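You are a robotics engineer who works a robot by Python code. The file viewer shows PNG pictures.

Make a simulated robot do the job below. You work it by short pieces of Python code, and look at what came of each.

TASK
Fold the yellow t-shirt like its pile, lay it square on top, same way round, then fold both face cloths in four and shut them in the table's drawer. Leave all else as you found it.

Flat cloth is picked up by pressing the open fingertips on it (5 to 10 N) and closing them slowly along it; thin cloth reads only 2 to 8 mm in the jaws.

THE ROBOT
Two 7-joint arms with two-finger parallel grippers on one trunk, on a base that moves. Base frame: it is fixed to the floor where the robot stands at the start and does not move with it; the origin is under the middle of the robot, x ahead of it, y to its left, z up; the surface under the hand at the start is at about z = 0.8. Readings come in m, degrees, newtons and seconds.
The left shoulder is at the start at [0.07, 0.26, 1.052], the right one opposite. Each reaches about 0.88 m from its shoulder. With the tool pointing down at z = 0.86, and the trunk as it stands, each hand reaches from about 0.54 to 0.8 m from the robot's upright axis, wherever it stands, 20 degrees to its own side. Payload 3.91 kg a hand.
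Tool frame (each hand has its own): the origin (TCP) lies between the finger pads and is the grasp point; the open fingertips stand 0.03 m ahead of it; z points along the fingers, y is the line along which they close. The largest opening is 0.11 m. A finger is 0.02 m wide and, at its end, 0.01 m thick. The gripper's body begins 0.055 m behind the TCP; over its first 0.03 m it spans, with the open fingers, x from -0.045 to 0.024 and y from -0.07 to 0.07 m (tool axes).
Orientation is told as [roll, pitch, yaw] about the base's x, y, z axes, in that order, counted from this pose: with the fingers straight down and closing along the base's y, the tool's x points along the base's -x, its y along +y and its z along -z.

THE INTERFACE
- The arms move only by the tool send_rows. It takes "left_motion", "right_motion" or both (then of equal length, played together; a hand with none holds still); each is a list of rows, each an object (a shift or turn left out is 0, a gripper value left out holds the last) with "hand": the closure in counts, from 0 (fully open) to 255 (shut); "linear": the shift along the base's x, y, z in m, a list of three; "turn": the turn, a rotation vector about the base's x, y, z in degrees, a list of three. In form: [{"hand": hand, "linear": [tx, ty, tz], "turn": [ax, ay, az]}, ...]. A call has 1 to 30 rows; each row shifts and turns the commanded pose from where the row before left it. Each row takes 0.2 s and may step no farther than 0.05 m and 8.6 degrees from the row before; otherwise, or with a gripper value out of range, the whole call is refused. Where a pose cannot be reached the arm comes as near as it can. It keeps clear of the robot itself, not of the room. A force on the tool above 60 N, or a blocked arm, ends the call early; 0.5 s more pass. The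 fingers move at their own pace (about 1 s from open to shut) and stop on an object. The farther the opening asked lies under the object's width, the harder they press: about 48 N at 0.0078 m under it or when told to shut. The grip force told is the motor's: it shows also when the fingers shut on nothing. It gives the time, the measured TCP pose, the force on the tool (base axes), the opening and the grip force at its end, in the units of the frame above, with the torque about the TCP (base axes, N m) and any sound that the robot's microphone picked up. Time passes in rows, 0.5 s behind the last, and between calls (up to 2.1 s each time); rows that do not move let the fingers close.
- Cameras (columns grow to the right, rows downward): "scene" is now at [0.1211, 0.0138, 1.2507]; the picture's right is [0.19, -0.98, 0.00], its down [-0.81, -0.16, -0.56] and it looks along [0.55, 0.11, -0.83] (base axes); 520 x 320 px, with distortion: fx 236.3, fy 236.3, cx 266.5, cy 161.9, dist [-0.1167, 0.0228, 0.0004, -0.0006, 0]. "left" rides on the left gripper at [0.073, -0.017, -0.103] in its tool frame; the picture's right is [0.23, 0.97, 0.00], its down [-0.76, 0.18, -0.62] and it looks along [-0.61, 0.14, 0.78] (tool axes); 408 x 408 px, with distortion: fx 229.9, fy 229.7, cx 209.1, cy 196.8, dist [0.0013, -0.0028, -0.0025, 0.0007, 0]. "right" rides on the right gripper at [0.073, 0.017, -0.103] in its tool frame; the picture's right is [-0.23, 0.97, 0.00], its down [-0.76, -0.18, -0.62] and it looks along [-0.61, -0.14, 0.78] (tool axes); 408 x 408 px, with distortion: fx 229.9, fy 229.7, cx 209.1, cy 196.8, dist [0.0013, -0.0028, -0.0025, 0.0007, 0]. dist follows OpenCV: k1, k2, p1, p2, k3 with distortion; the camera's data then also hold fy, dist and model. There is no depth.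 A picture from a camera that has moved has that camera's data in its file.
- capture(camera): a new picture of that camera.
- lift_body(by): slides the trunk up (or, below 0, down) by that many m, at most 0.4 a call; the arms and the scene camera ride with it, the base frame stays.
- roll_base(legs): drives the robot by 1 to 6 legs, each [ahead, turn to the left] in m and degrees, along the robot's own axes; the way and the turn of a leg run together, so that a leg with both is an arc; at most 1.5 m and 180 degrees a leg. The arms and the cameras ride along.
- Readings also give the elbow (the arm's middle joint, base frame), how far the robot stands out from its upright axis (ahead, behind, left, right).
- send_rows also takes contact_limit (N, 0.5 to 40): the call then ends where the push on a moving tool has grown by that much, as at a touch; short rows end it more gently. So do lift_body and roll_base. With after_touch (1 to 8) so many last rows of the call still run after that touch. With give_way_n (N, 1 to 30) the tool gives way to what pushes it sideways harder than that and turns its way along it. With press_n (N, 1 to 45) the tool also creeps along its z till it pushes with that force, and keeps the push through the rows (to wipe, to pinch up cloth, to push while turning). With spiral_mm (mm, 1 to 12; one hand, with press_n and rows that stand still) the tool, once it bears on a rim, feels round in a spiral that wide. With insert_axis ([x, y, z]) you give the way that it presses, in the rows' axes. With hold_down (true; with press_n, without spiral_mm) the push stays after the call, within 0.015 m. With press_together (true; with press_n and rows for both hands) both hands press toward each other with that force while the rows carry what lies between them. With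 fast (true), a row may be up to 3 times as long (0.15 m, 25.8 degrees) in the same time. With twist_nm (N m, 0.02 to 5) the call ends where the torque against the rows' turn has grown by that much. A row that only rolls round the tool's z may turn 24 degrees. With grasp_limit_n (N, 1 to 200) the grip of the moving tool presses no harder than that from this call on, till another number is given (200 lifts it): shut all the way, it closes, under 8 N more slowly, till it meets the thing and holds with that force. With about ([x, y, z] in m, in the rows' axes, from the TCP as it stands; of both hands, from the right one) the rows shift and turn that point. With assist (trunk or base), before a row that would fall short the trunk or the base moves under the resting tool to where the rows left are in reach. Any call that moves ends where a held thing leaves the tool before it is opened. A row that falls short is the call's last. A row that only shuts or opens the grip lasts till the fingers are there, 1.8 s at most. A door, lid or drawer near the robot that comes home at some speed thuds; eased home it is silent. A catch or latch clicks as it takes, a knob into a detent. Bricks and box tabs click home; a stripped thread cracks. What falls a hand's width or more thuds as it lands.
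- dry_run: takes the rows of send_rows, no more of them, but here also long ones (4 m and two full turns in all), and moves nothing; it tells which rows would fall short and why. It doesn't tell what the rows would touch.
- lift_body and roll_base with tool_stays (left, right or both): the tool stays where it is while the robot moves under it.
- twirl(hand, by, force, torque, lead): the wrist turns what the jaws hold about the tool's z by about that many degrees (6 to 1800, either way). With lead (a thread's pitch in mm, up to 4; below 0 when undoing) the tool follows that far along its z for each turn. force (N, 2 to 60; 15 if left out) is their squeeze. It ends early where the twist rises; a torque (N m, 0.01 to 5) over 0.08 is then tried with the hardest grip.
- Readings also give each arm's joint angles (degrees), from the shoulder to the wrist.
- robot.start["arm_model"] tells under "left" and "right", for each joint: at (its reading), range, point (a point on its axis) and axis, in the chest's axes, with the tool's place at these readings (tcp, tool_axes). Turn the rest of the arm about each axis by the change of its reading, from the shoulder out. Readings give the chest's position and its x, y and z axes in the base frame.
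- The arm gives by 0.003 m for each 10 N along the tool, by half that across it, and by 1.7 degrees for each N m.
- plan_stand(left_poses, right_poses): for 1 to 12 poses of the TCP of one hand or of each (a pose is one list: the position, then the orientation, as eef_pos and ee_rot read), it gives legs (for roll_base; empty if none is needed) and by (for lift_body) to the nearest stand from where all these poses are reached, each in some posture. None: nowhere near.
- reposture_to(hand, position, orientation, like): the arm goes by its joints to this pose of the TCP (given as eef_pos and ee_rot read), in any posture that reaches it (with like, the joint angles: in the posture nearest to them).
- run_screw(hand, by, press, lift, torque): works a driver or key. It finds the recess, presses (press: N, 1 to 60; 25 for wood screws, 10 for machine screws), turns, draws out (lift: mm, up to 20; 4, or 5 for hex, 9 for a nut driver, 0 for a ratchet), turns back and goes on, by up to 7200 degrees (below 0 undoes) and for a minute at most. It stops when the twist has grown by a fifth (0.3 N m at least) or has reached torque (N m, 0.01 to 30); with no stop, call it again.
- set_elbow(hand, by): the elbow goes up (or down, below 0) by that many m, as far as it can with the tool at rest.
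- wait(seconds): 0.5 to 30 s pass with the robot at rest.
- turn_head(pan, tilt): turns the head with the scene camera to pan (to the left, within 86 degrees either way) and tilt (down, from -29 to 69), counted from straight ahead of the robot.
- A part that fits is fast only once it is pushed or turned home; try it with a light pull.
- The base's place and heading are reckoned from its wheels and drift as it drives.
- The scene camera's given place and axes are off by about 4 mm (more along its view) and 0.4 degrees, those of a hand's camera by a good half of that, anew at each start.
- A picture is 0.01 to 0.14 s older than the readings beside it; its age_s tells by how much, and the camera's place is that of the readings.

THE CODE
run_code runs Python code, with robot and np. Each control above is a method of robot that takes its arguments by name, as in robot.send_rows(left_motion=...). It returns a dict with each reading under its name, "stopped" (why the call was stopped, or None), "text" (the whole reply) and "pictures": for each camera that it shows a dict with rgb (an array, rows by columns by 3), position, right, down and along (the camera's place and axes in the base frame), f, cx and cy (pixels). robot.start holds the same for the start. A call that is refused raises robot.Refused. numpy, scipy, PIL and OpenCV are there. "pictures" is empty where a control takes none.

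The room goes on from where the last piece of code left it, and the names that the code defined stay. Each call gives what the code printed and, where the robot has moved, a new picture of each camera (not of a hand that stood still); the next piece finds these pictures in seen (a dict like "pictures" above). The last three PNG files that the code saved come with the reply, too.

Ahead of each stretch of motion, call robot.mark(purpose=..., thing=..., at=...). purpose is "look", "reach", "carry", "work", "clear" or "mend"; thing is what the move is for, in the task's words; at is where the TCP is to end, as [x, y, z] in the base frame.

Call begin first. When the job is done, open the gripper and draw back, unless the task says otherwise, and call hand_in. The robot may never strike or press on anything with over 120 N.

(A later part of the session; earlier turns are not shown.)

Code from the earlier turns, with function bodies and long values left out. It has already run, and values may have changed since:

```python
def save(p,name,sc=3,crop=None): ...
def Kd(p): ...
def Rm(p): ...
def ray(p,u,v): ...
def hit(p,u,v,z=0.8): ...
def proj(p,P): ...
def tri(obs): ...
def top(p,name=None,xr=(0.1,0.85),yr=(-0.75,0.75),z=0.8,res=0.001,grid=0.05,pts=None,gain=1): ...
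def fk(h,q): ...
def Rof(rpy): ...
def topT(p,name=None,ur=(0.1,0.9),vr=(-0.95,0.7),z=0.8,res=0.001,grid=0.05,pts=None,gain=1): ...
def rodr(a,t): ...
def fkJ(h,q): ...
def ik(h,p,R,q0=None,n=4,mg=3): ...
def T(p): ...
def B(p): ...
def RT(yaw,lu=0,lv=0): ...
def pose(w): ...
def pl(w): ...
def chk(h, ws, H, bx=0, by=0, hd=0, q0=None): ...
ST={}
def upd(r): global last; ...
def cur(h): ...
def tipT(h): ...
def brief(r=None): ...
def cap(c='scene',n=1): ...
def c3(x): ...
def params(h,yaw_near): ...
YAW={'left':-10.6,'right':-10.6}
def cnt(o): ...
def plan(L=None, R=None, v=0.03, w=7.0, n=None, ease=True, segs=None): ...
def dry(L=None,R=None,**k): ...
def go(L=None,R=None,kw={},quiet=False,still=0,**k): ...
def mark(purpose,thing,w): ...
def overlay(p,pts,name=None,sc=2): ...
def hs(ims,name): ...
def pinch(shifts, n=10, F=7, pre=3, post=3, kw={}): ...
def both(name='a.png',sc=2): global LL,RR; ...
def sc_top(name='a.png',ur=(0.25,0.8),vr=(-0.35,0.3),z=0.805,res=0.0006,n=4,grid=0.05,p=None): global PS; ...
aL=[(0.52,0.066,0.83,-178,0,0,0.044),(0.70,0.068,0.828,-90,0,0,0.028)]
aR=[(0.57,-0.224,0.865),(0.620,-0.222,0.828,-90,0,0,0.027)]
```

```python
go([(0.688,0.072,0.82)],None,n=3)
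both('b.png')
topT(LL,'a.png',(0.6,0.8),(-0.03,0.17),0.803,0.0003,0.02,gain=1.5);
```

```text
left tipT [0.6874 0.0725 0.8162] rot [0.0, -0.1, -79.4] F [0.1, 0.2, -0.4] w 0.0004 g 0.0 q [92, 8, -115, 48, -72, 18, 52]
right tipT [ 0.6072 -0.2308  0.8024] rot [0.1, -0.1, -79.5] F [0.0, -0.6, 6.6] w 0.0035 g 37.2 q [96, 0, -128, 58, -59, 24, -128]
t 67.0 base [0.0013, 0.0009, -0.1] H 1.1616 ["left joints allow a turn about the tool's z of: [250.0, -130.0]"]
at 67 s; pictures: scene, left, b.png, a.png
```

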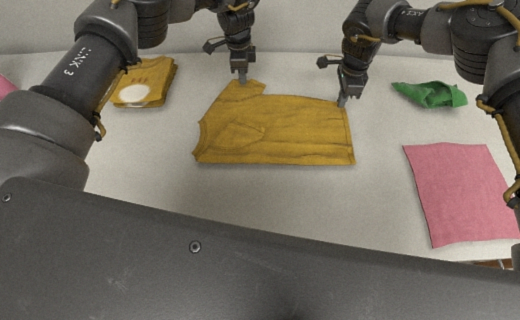

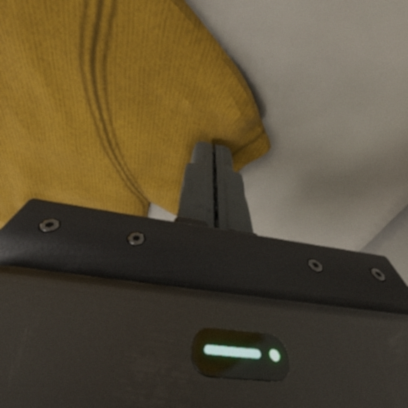

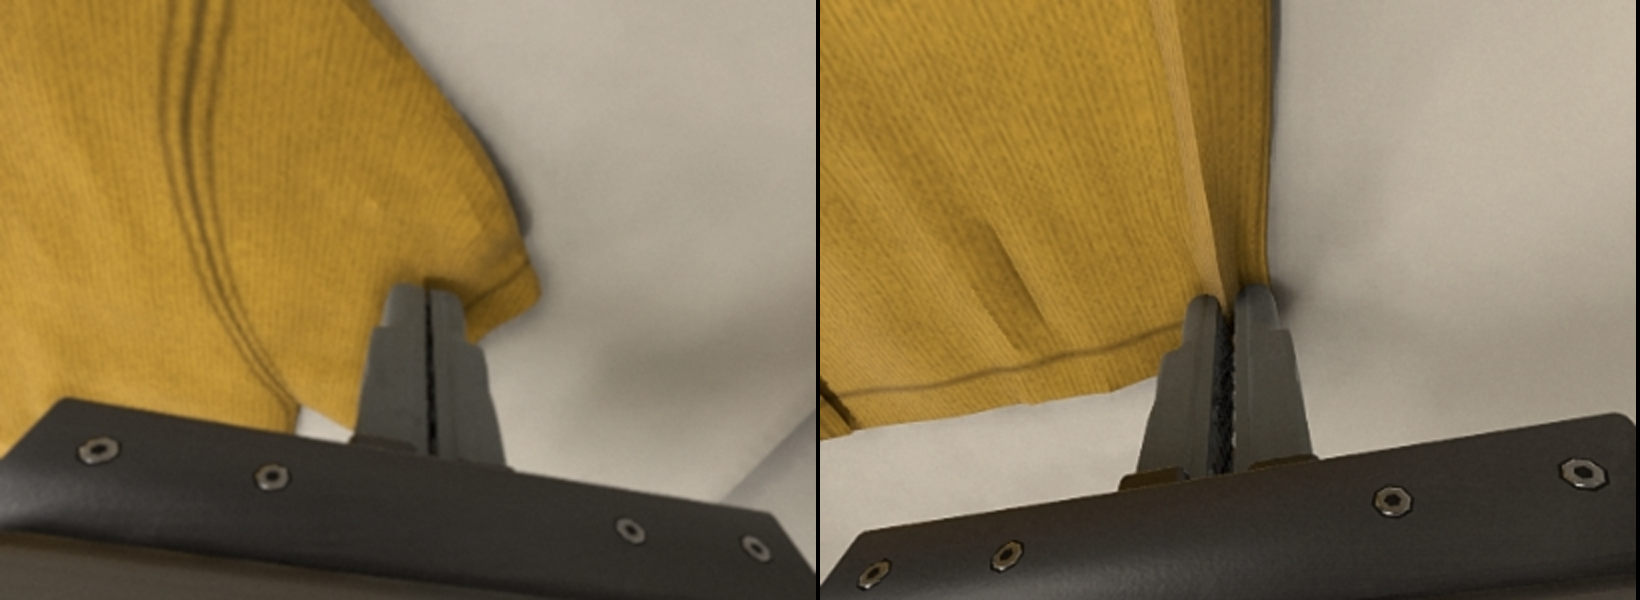

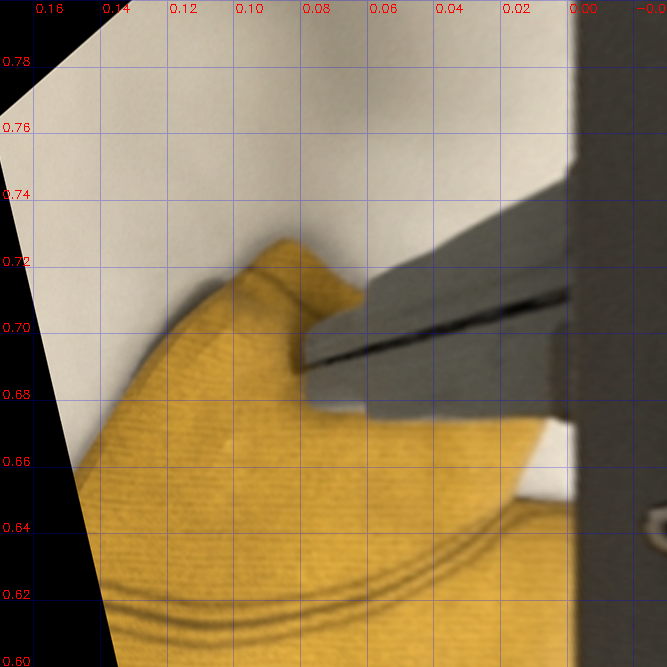

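```python
mark("mend","yellow t-shirt's sleeve",(0.668,0.076,0.803,-90))
go([(0.686,0.076,0.819,-90,0,0,0.042),(0.685,0.076,0.8045)],None,segs=[4,3],ease=False,quiet=True)
both('c.png')
pinch({'left':(-0.016,0)},n=10,pre=4,F=8)
both('b.png')
```

```text
left tipT [0.6701 0.0754 0.8025] rot [0.3, 0.3, -79.2] F [1.6, 0.7, 8.4] w 0.0033 g 22.0 q [91, 12, -112, 56, -72, 12, 57]
right tipT [ 0.6068 -0.2307  0.8025] rot [0.2, -0.1, -79.5] F [0.6, -0.2, 5.8] w 0.0035 g 37.7 q [96, 0, -128, 58, -59, 24, -128]
t 72.3 base [0.0013, 0.0009, -0.1] H 1.1617 ["left joints allow a turn about the tool's z of: [250.0, -120.0]"]
at 72 s; pictures: scene, left, c.png, b.png
```

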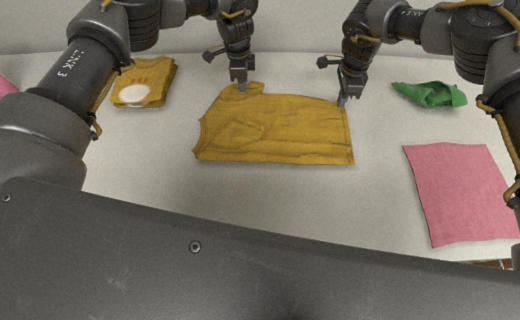

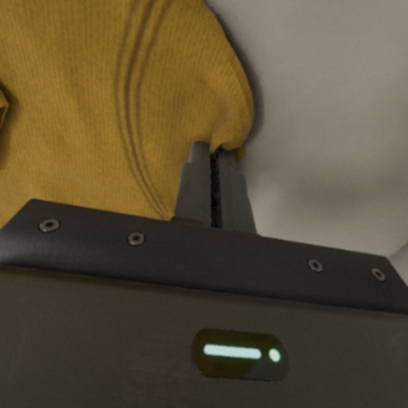

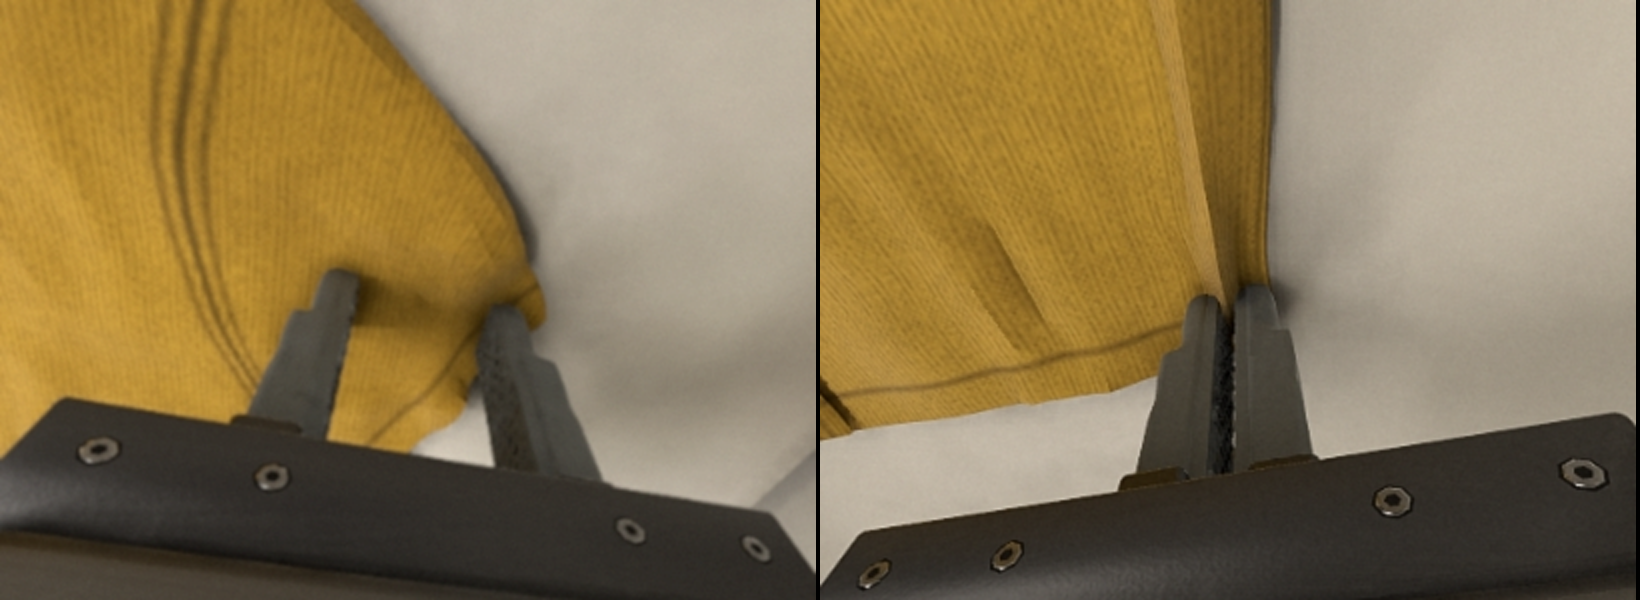

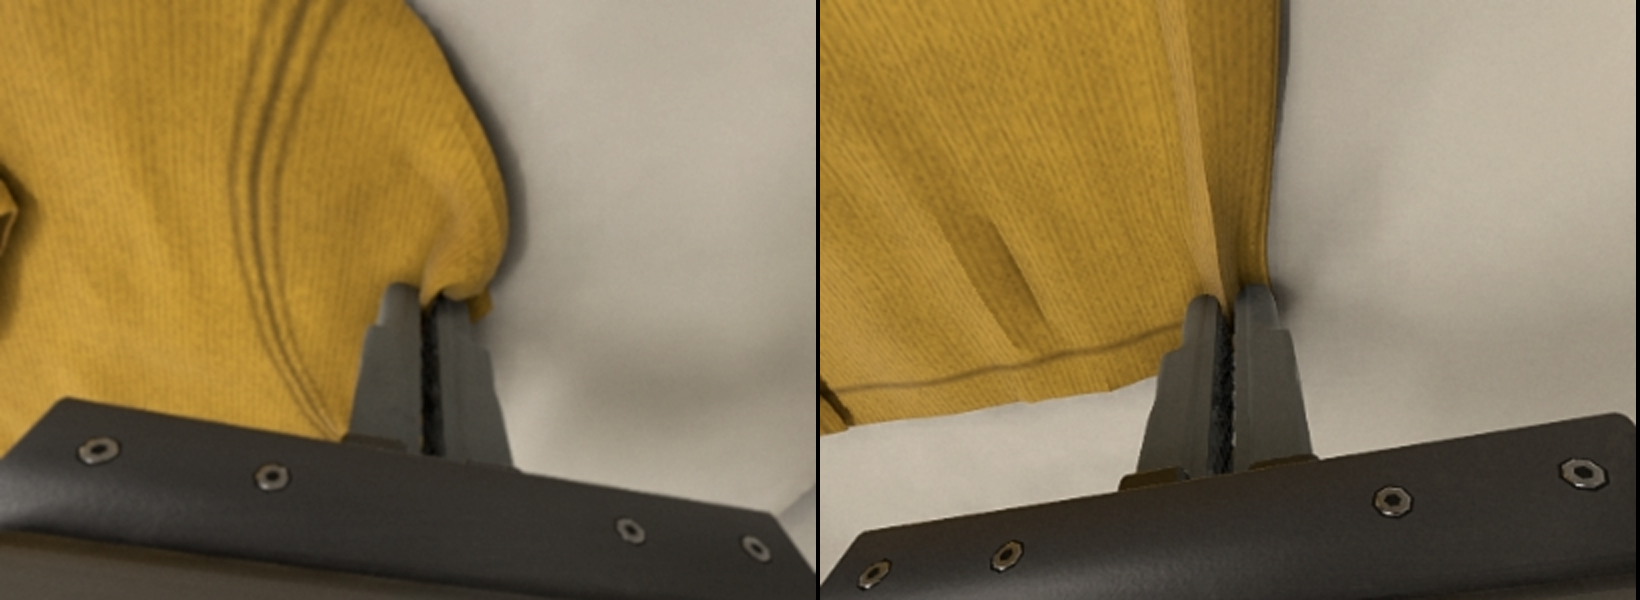

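```python
sc_top(ur=(0.3,0.78),grid=0.025);
```

```text
at 72 s; pictures: a.png
```

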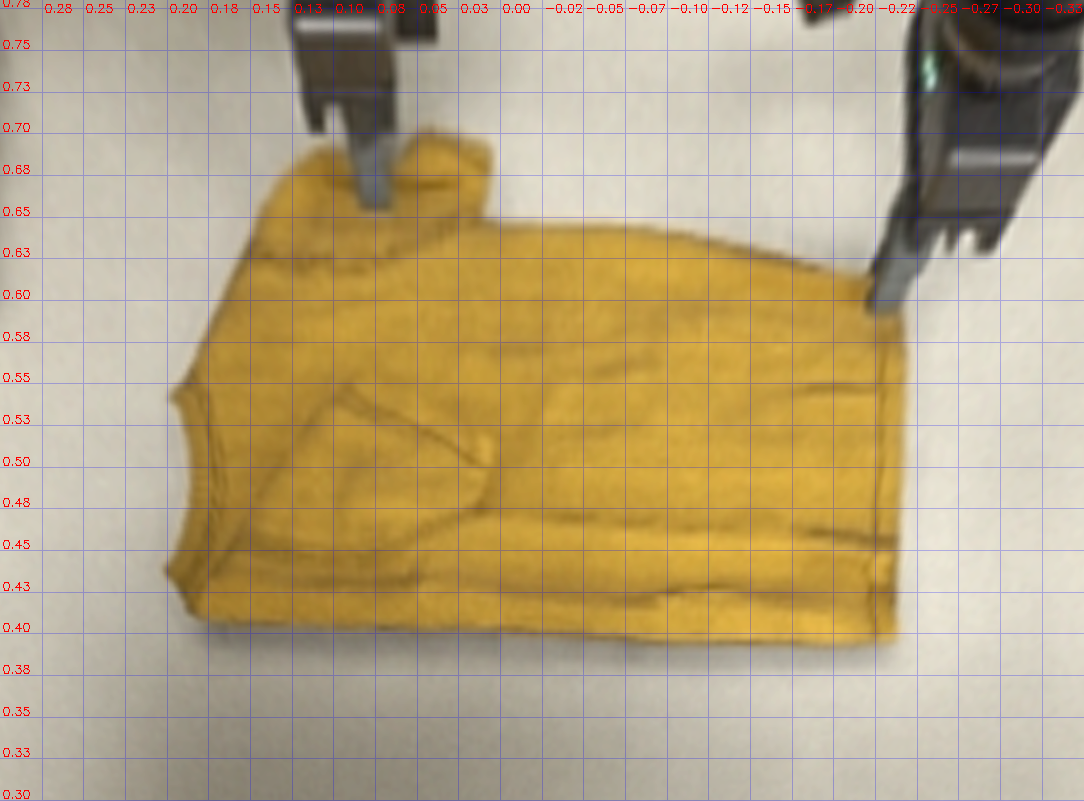

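```python
fL=[(0.645,0.076,0.838,-90,-3,0),(0.565,0.076,0.86,-90,-14,0),(0.486,0.076,0.824,-90,-30,0)]
fR=[(0.595,-0.231,0.822,-90,-5,0),(0.563,-0.232,0.832,-90,-16,0),(0.527,-0.232,0.815,-90,-30,0)]
mark("work","yellow t-shirt",fL[-1])
go(fL,fR,v=0.016)
both('b.png'); sc_top(ur=(0.3,0.78),grid=0.025);
```

```text
left tipT [0.4852 0.0762 0.82  ] rot [29.7, 0.1, -79.7] F [0.2, 0.6, -0.5] w 0.0033 g 22.5 q [103, 4, -130, 131, -72, -36, 136]
right tipT [ 0.5268 -0.2314  0.8119] rot [29.7, 0.1, -79.1] F [0.1, -0.1, 0.7] w 0.0035 g 37.1 q [99, 18, -123, 112, -51, -32, -102]
t 76.2 base [0.0013, 0.0009, -0.1] H 1.1625 ["left joints allow a turn about the tool's z of: [310.0, -30.0]", "right joints allow a turn about the tool's z of: [280.0, -70.0]"]
at 77 s; pictures: scene, right, left, b.png, a.png
```

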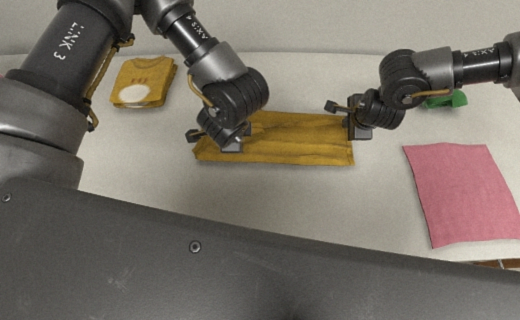

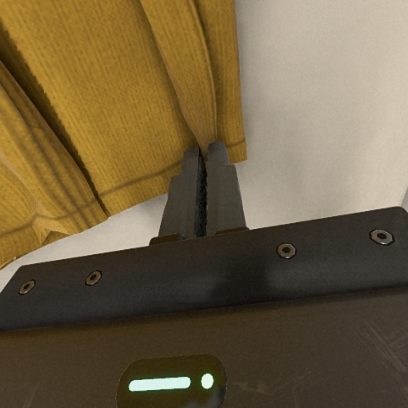

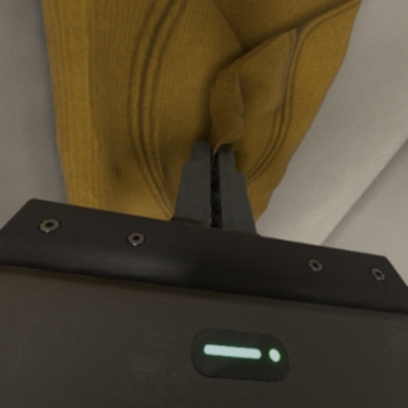

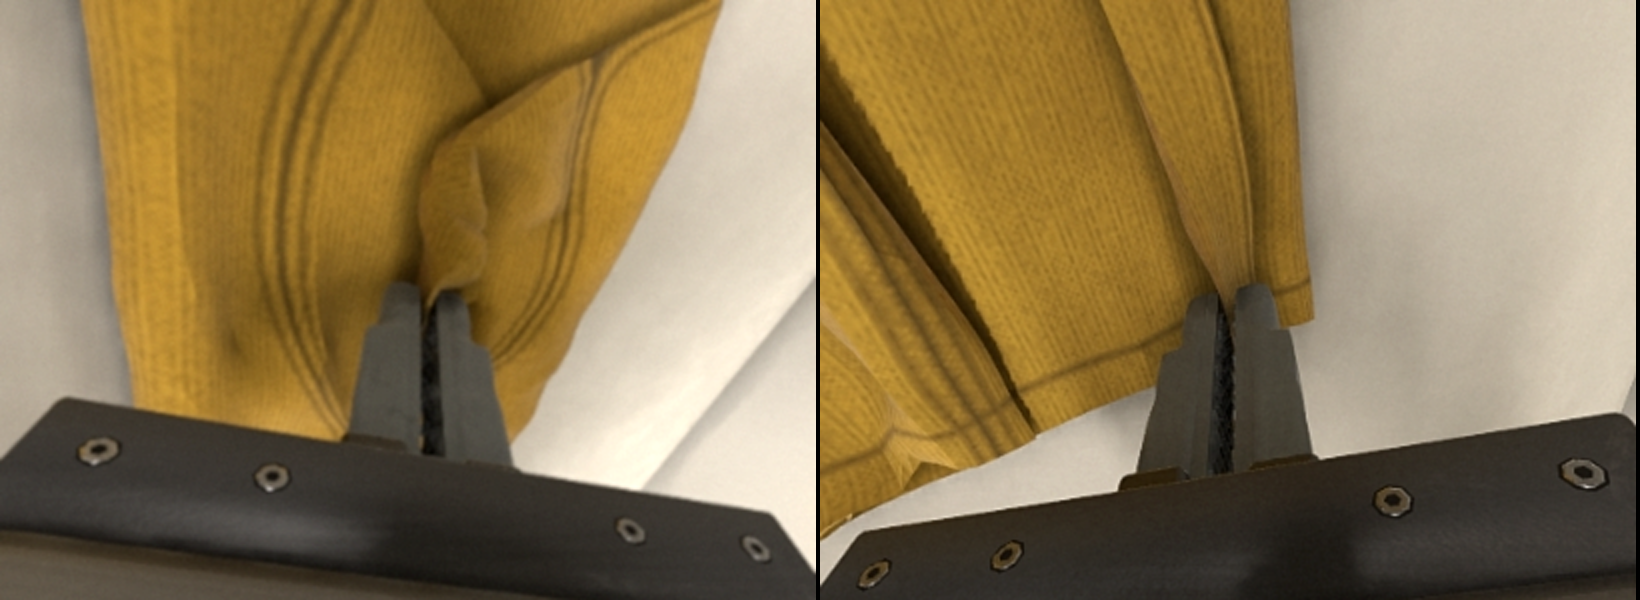

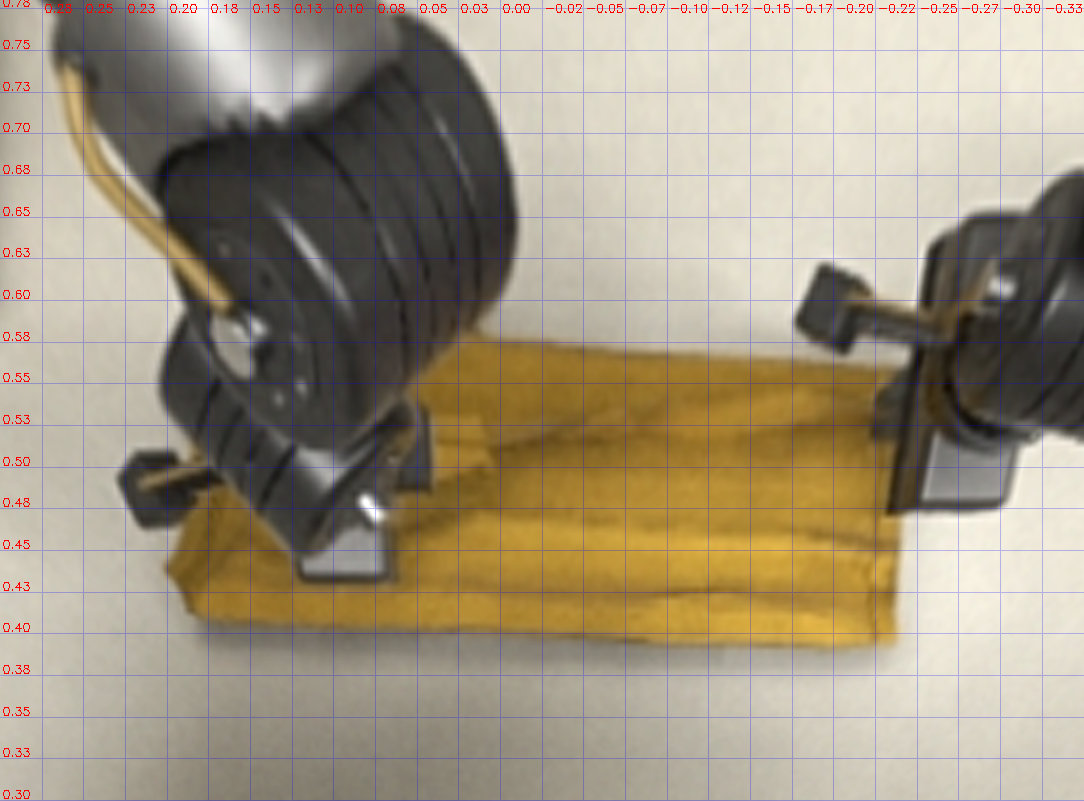

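```python
fL=[(0.474,0.076,0.824,-90,-20,0,0.026),(0.47,0.076,0.855,-100,-8,0,0.035),(0.53,0.068,0.86,-180,0,0,0.045)]
fR=[(0.516,-0.231,0.815,-90,-18,0,0.026),(0.50,-0.231,0.835,-90,-6,0,0.027),(0.53,-0.225,0.86,-90,0,0,0.027)]
mark("clear","yellow t-shirt",fL[-1])
go(fL,fR,segs=[3,3,10.5])
both('b.png'); sc_top(ur=(0.3,0.78),grid=0.025)
hs([topT(LL,None,(0.38,0.63),(-0.05,0.22),0.812,0.0004,0.02,gain=1.5),topT(RR,None,(0.38,0.63),(-0.3,-0.05),0.808,0.0004,0.02)],'c.png')
```

```text
left tipT [0.5292 0.0684 0.859 ] rot [0.1, -0.2, -169.3] F [-0.2, 0.4, -0.2] w 0.0444 g 0.1 q [110, 17, -126, 105, -55, 11, 5]
right tipT [ 0.5301 -0.2257  0.8592] rot [0.0, -0.1, -79.5] F [0.1, 0.0, 0.1] w 0.0275 g 0.1 q [105, 11, -120, 88, -63, 15, -114]
t 81.4 base [0.0013, 0.0009, -0.1] H 1.162 ["left joints allow a turn about the tool's z of: [180.0, -170.0]", "right joints allow a turn about the tool's z of: [290.0, -70.0]"]
at 81 s; pictures: scene, right, left, b.png, a.png, c.png
```

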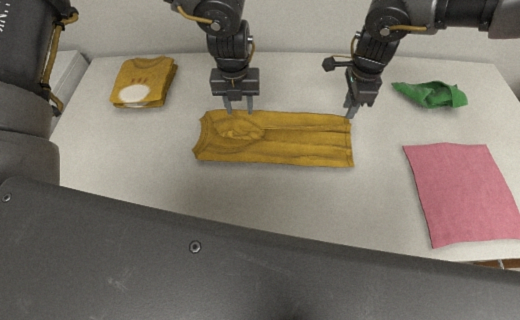

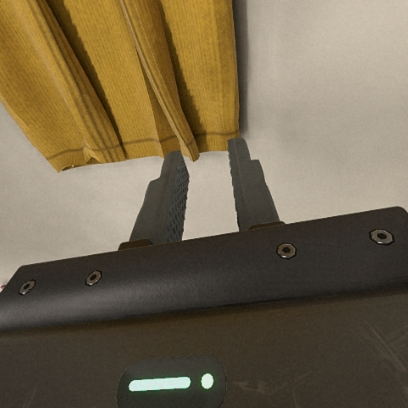

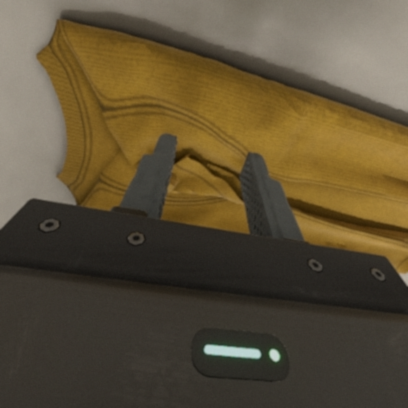

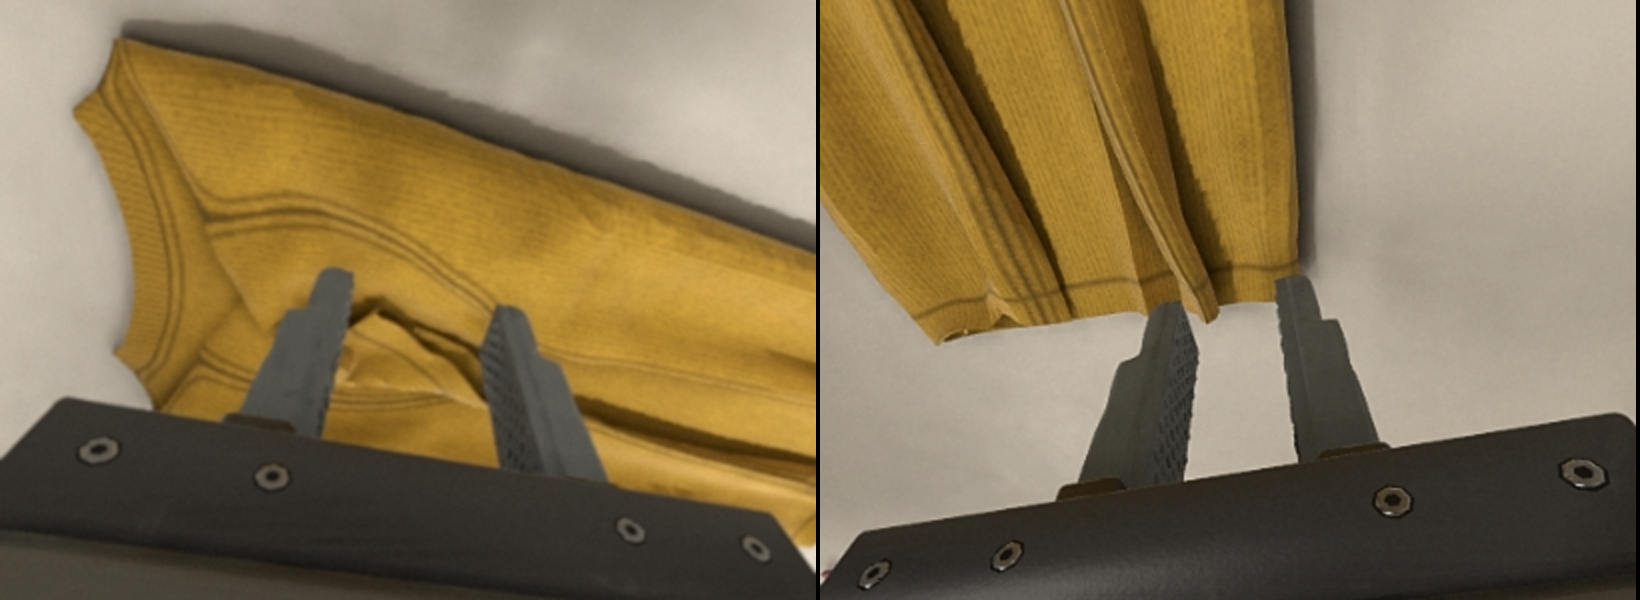

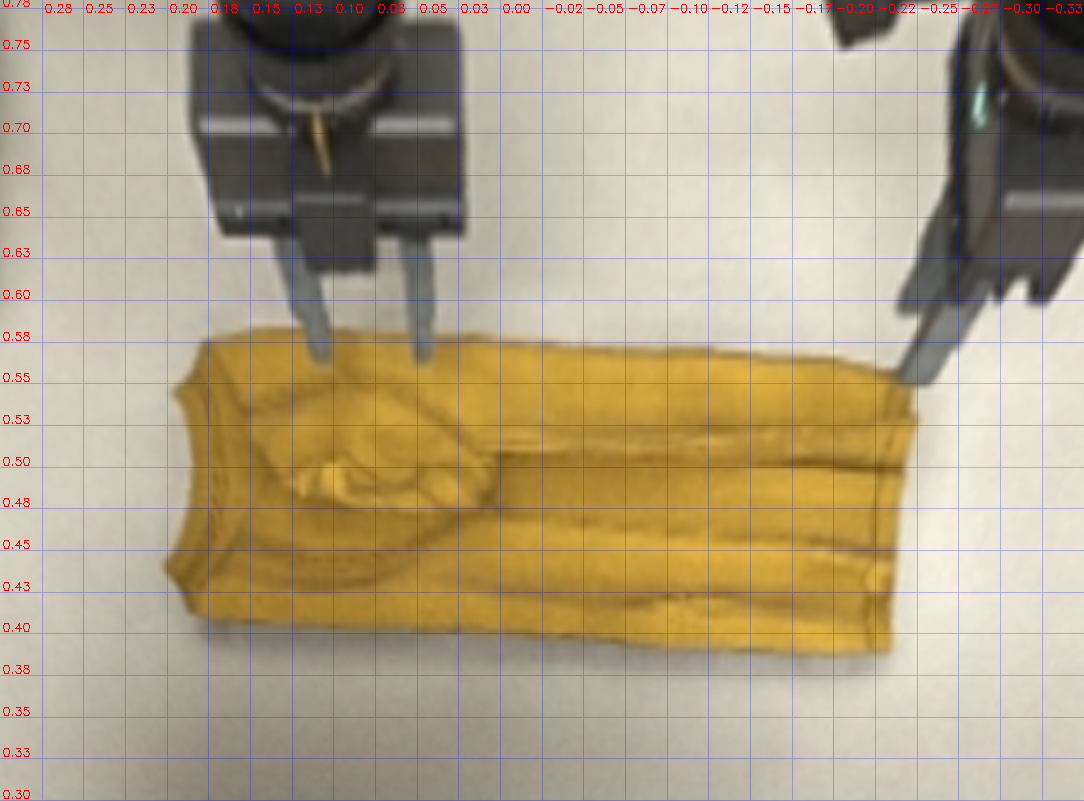

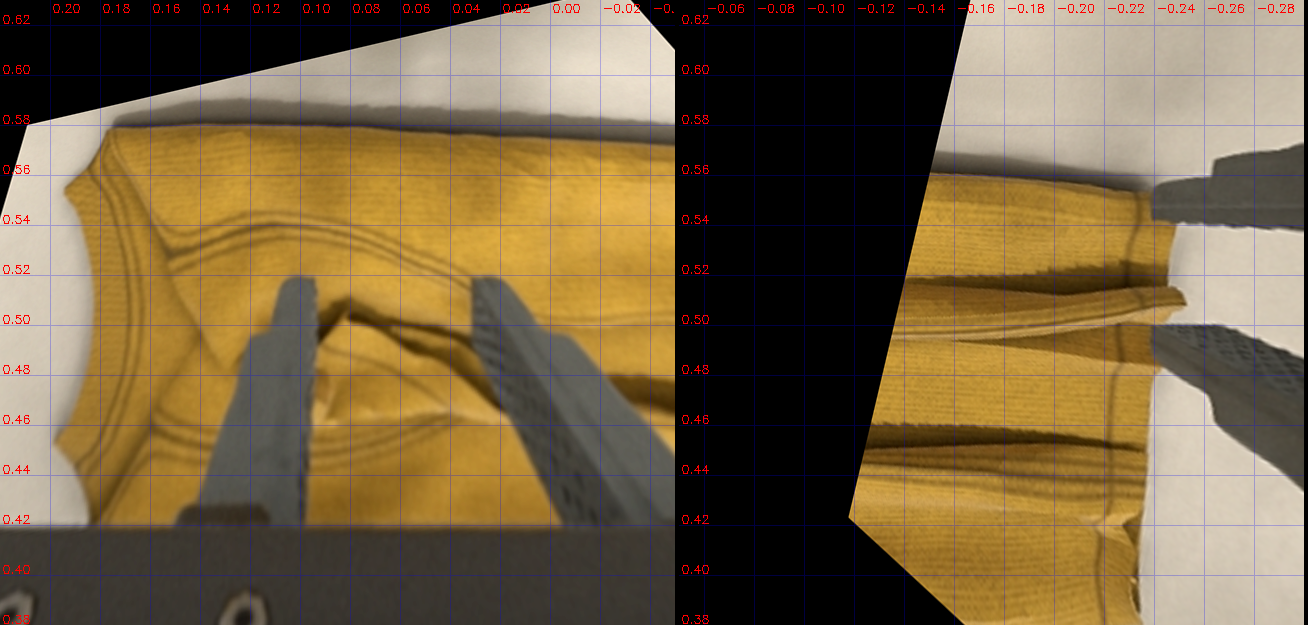

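```python
mark("work","yellow t-shirt",(0.465,0.068,0.813,-180))
go([(0.534,0.068,0.816,-180,0,0,0.044),(0.515,0.068,0.8135),(0.462,0.068,0.813)],[(0.539,-0.215,0.814,-90,0,0,0.0),(0.527,-0.215,0.8115),(0.496,-0.215,0.811)],segs=[4,2,5])
both('b.png'); sc_top(ur=(0.3,0.78),grid=0.025);
```

```text
left tipT [0.4632 0.0677 0.8132] rot [0.1, 0.0, -169.1] F [-0.1, 0.2, -0.3] w 0.0444 g 0.1 q [105, 17, -125, 117, -55, 0, 16]
right tipT [ 0.4963 -0.2148  0.8106] rot [0.4, -0.1, -79.5] F [0.3, 0.0, 0.2] w 0.0 g 36.4 q [100, 12, -120, 95, -61, 7, -108]
t 84.2 base [0.0013, 0.0009, -0.1] H 1.162 ["left joints allow a turn about the tool's z of: [190.0, -160.0]", "right joints allow a turn about the tool's z of: [280.0, -70.0]"]
at 86 s; pictures: scene, right, left, b.png, a.png
```

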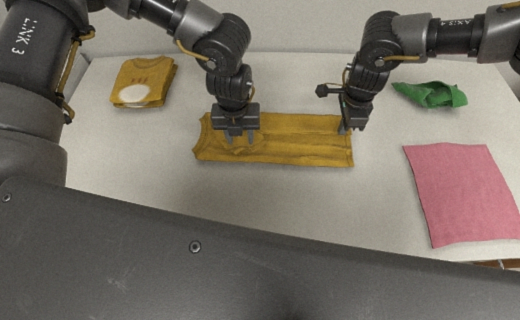

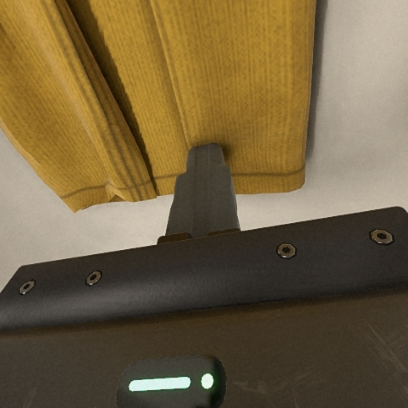

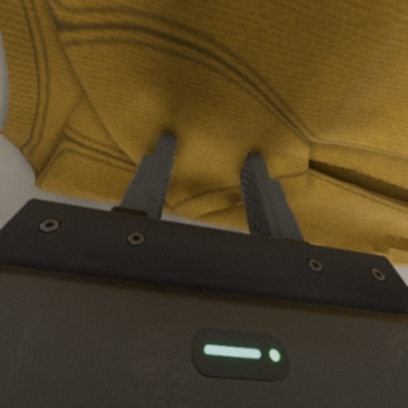

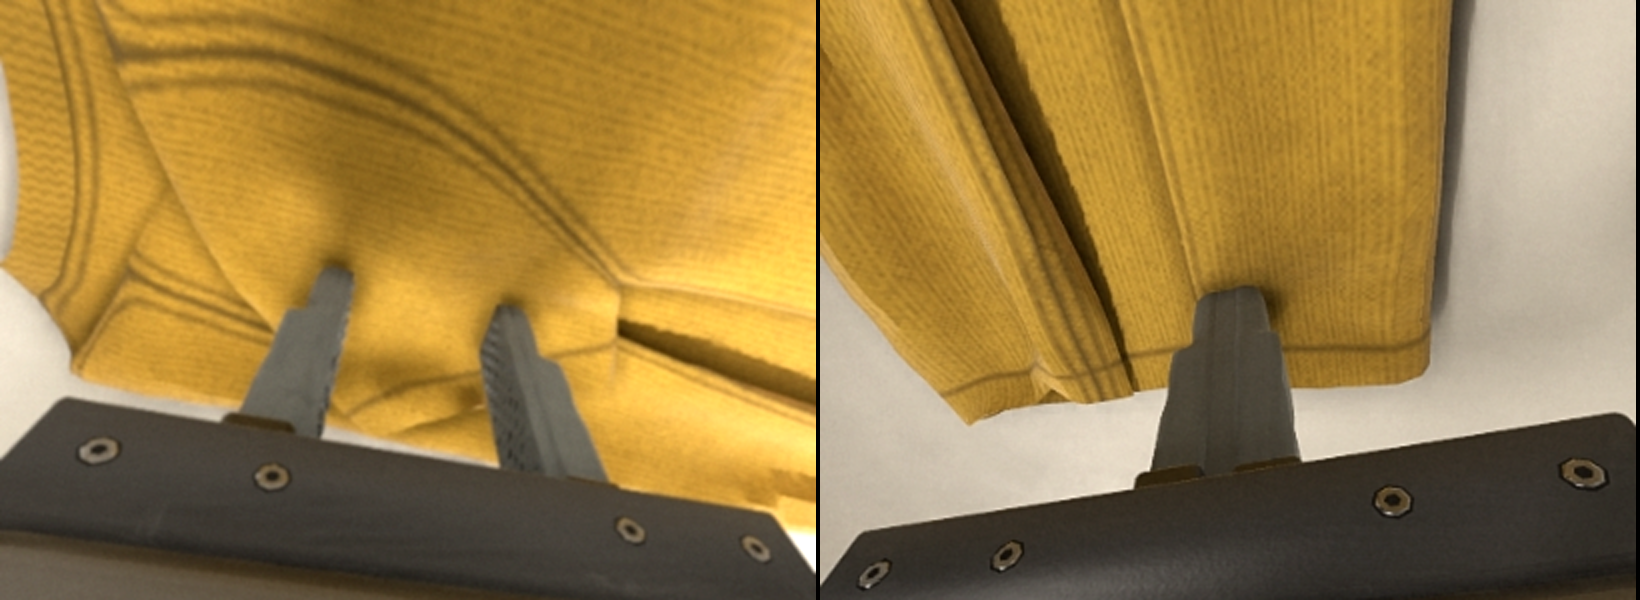

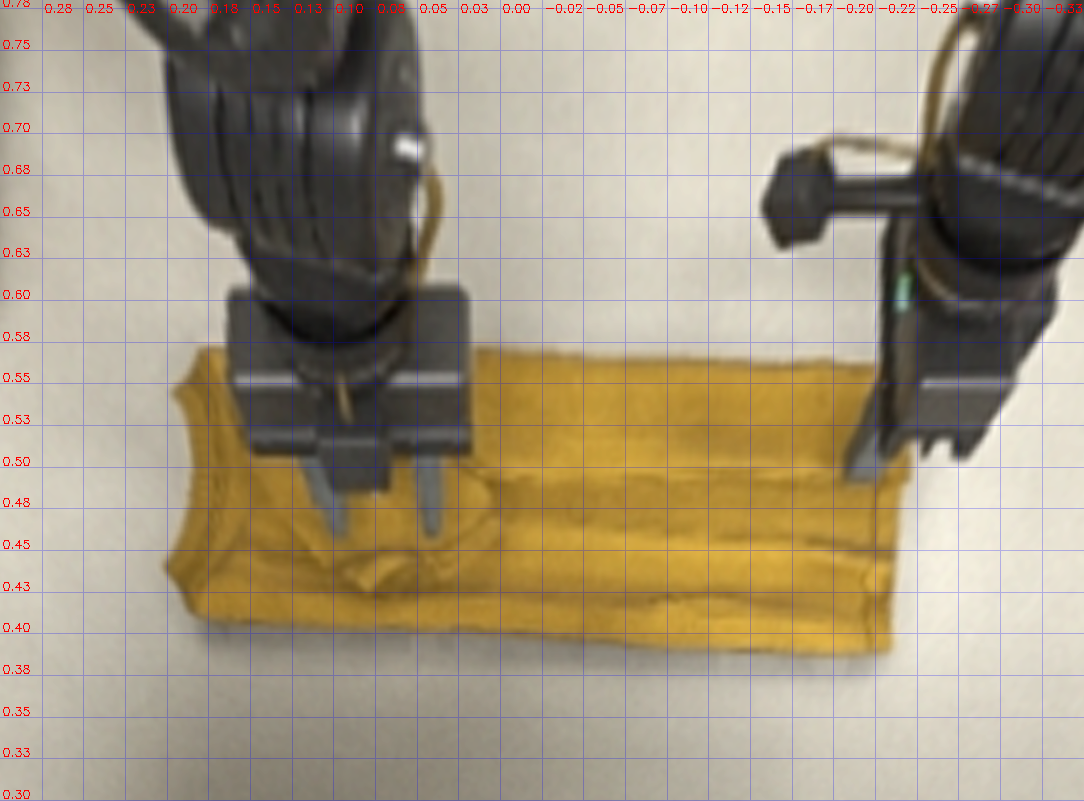

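```python
def hemtest(yR=-180,lL=10,lR=-15,lv=25):
    L=[(0.48,0.04,0.87,-180,lL/2,0,0.04),(0.532,-0.215,0.85,-180,lL,0),(0.532,-0.215,0.805,-180,lL,0),(0.535,-0.15,0.86,-180,lL,5),(0.54,0.0,0.90,-180,lL,15),(0.548,0.15,0.83,-180,lL,lv)]
    R=[(0.45,-0.215,0.87,-90+(yR+90)*0.7,lR/2,0,0.04),(0.415,-0.205,0.85,yR,lR,0),(0.415,-0.205,0.805,yR,lR,0),(0.42,-0.14,0.86,yR,lR,5),(0.425,0.005,0.90,yR,lR,15),(0.432,0.155,0.83,yR,lR,lv)]
    print(yR,lL,lR,lv); dry(L,R,v=0.049,w=8.4,ease=False)
hemtest(); hemtest(lL=15,lR=-25); hemtest(yR=0); hemtest(yR=0,lL=5,lR=-25,lv=10)
```

```text
-180 10 -15 25
33 rows: left hand would fall short: row 9, 10 (row 9: joint 2 at its end (1 is at the shoulder); short by 0.02 m and 0.0 degrees; another posture of the arm reaches the last pose; with assist the robot looks for a place from which the rows are in reach)
right hand would fall short: row 14, 15, 16, 17 (row 14: joint 2, 5 at its end (1 is at the shoulder); short by 0.015 m and 1.0 degrees; no clear posture reaches the last pose from here; with assist the robot looks for a place from which the rows are in reach)
-180 15 -25 25
33 rows: left hand would fall short: row 9, 10 (row 9: joint 2 at its end (1 is at the shoulder); short by 0.025 m and 1.0 degrees; another posture of the arm reaches the last pose; with assist the robot looks for a place from which the rows are in reach)
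right hand would fall short: row 14, 15, 16, 17 (row 14: the arm would meet the robot's body; short by 0.043 m and 3.0 degrees; no clear posture reaches the last pose from here; with assist the robot looks for a place from which the rows are in reach)
0 10 -15 25
33 rows: left hand would fall short: row 9, 10 (row 9: joint 2 at its end (1 is at the shoulder); short by 0.019 m and 0.0 degrees; another posture of the arm reaches the last pose; with assist the robot looks for a place from which the rows are in reach)
right hand would fall short: row 14, 15, 16, 17 (row 14: the arm would meet the robot's body; short by 0.041 m and 3.0 degrees; no clear posture reaches the last pose from here; with assist the robot looks for a place from which the rows are in reach)
0 5 -25 10
32 rows: left hand would fall short: row 9, 10 (row 9: joint 2 at its end (1 is at the shoulder); short by 0.018 m and 0.0 degrees; another posture of the arm reaches the last pose; with assist the robot looks for a place from which the rows are in reach)
right hand would fall short: row 13, 14, 15, 16 (row 13: the arm would meet the robot's body; short by 0.011 m and 1.0 degrees; no clear posture reaches the last pose from here; with assist the robot looks for a place from which the rows are in reach)
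at 88 s; pictures: scene
```

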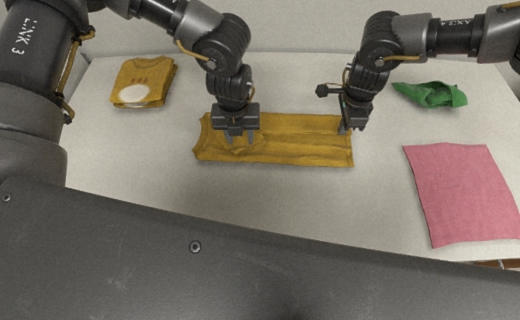

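```python
def hemposes(lL=5,lR=-15,lv=-25,yR=-180):
    L=[(0.532,-0.215,0.805,-180,lL,0),(0.54,0.0,0.89,-180,lL+3,lv/3),(0.548,0.15,0.83,-180,lL+5,lv)]
    R=[(0.415,-0.205,0.805,yR,lR,0),(0.425,0.005,0.89,yR,lR,lv/3),(0.432,0.155,0.83,yR,lR,lv)]
    return L,R
for a in [dict(),dict(lv=0),dict(lv=-40),dict(lL=0,lR=-20,lv=-30)]:
    L,Rr=hemposes(**a); r=robot.plan_stand(left_poses=[pl(w) for w in L],right_poses=[pl(w) for w in Rr]); print(a,None if r is None else r.get('text'))
def worst(L,Rr,H,bu,bv,hT,mg=3):
    b=B([bu,bv,0]); o=[]
    for h,ws in(('left',L),('right',Rr)):
        o.append([e for e,q in chk(h,ws,H,b[0],b[1],hT+10.6,q0=ST[h+'_joint angles'])])
    return o
L,Rr=hemposes()
for H in [1.1,1.16,1.24]:
  for hT in [-20,-15,-10.6,-5]:
    print(H,hT,worst(L,Rr,H,0,0,hT))
```

```text
{} legs: [[0.0, 63.4], [0.1677, 0.0], [0.0, -93.4]]
by: -0.1
{'lv': 0} legs: None
by: None
{'lv': -40} legs: [[0.075, 0.0], [0.0, -15.0]]
by: 0.0
{'lL': 0, 'lR': -20, 'lv': -30} legs: [[0.0, 63.4], [0.1677, 0.0], [0.0, -93.4]]
by: 0.0
1.1 -20 [[0, 0, 0], [0, 0, 21]]
1.1 -15 [[1, 0, 0], [0, 0, 1]]
1.1 -10.6 [[20, 0, 0], [0, 0, 0]]
1.1 -5 [[44, 0, 0], [0, 0, 0]]
1.16 -20 [[0, 0, 0], [0, 0, 18]]
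1.16 -15 [[4, 0, 0], [0, 0, 0]]
1.16 -10.6 [[23, 0, 0], [0, 0, 0]]
1.16 -5 [[47, 0, 0], [0, 0, 0]]
1.24 -20 [[0, 0, 0], [0, 0, 10]]
1.24 -15 [[12, 0, 0], [0, 0, 0]]
1.24 -10.6 [[30, 0, 0], [0, 0, 0]]
1.24 -5 [[53, 0, 0], [0, 0, 0]]
at 91 s; pictures: scene
```

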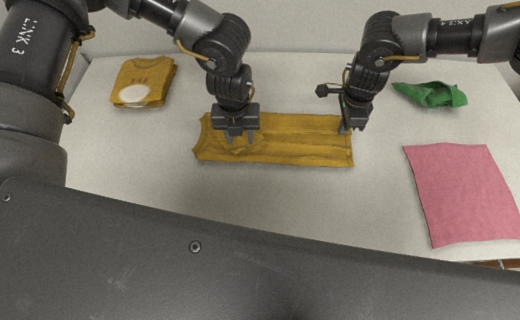

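```python
mark("reach","yellow t-shirt's hem",(0.532,-0.215,0.84,-180))
go([(0.50,0.05,0.875,-175,0,0,0.04)],[(0.47,-0.16,0.875,-125,-5,0,0.04)],quiet=True)
upd(robot.roll_base(legs=[[0,-12]])); brief()
YAW['left']-=12; YAW['right']-=12
def hemplan(lL=5,lR=-18):
    L=[(0.532,-0.215,0.84,-180,lL,0,0.04)]
    R=[(0.418,-0.207,0.84,-180,lR,0,0.04)]
    return L,R
L,Rr=hemplan()
dry(L+[(0.532,-0.215,0.805),(0.535,-0.15,0.86),(0.54,-0.03,0.89)],Rr+[(0.418,-0.207,0.805),(0.421,-0.142,0.86),(0.426,-0.025,0.89)])
sc_top(ur=(0.3,0.78),grid=0.025);
```

```text
left tipT [ 0.4991 -0.0562  0.8749] rot [-0.2, 0.0, -177.1] F [0.1, 0.5, -0.5] w 0.0414 g 0.1 q [112, 16, -122, 111, -58, 10, 17]
right tipT [ 0.4253 -0.2547  0.8752] rot [3.8, 2.9, -126.2] F [0.3, -0.3, 0.0] w 0.0409 g 0.1 q [104, 10, -110, 106, -68, 4, -60]
t 94.5 base [-0.0012, 0.0007, -12.1] H 1.1611 []
21 rows: every row is in reach
at 95 s; pictures: scene, right, left, a.png
```

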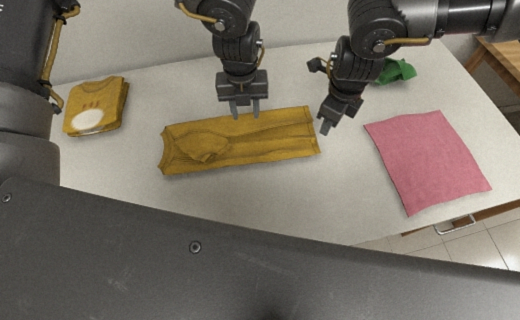

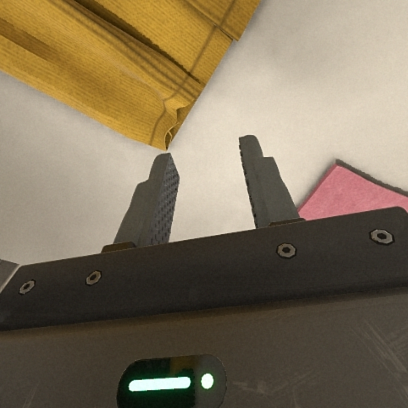

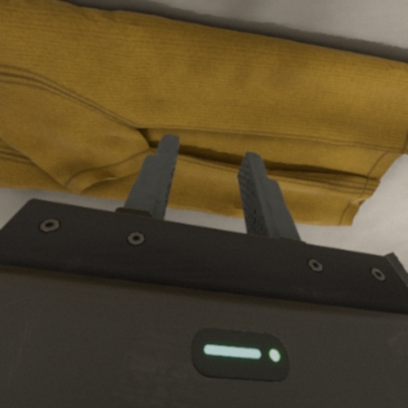

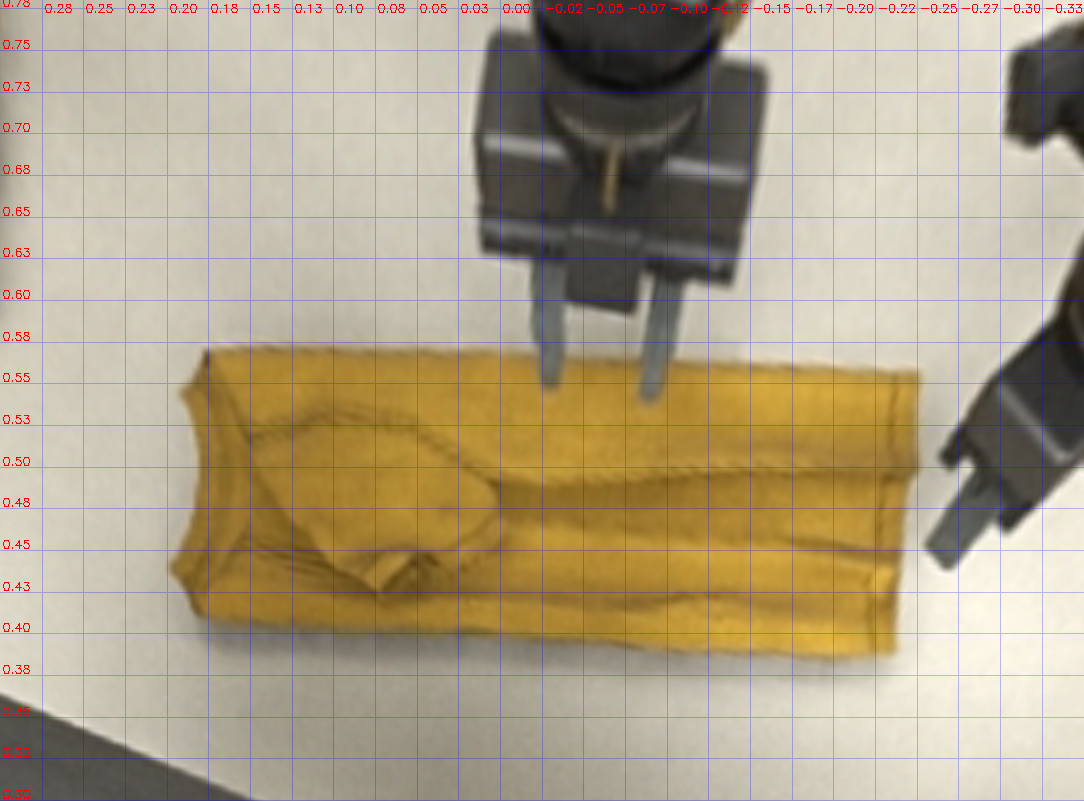

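```python
save(cap('scene',4),'c.png',6,(350,160,520,280))
go(L,Rr,w=7.5)
both('b.png')
hs([topT(LL,None,(0.36,0.6),(-0.3,-0.12),0.807,0.0003,0.02,gain=1.5),topT(RR,None,(0.36,0.6),(-0.3,-0.12),0.807,0.0003,0.02)],'a.png')
```

```text
left tipT [ 0.5315 -0.2155  0.84  ] rot [-0.3, -4.9, -169.6] F [-0.1, 0.3, -0.4] w 0.0414 g 0.0 q [101, -7, -124, 65, -60, 29, 9]
right tipT [ 0.4172 -0.2074  0.8404] rot [0.1, 18.1, -169.5] F [0.0, -0.2, 0.1] w 0.0409 g 0.1 q [97, 6, -108, 117, -70, -19, -3]
t 96.8 base [-0.0012, 0.0007, -12.1] H 1.1611 ["left joints allow a turn about the tool's z of: [200.0, -170.0]", "right joints allow a turn about the tool's z of: [170.0, -170.0]"]
at 97 s; pictures: scene, right, left, c.png, b.png, a.png
```

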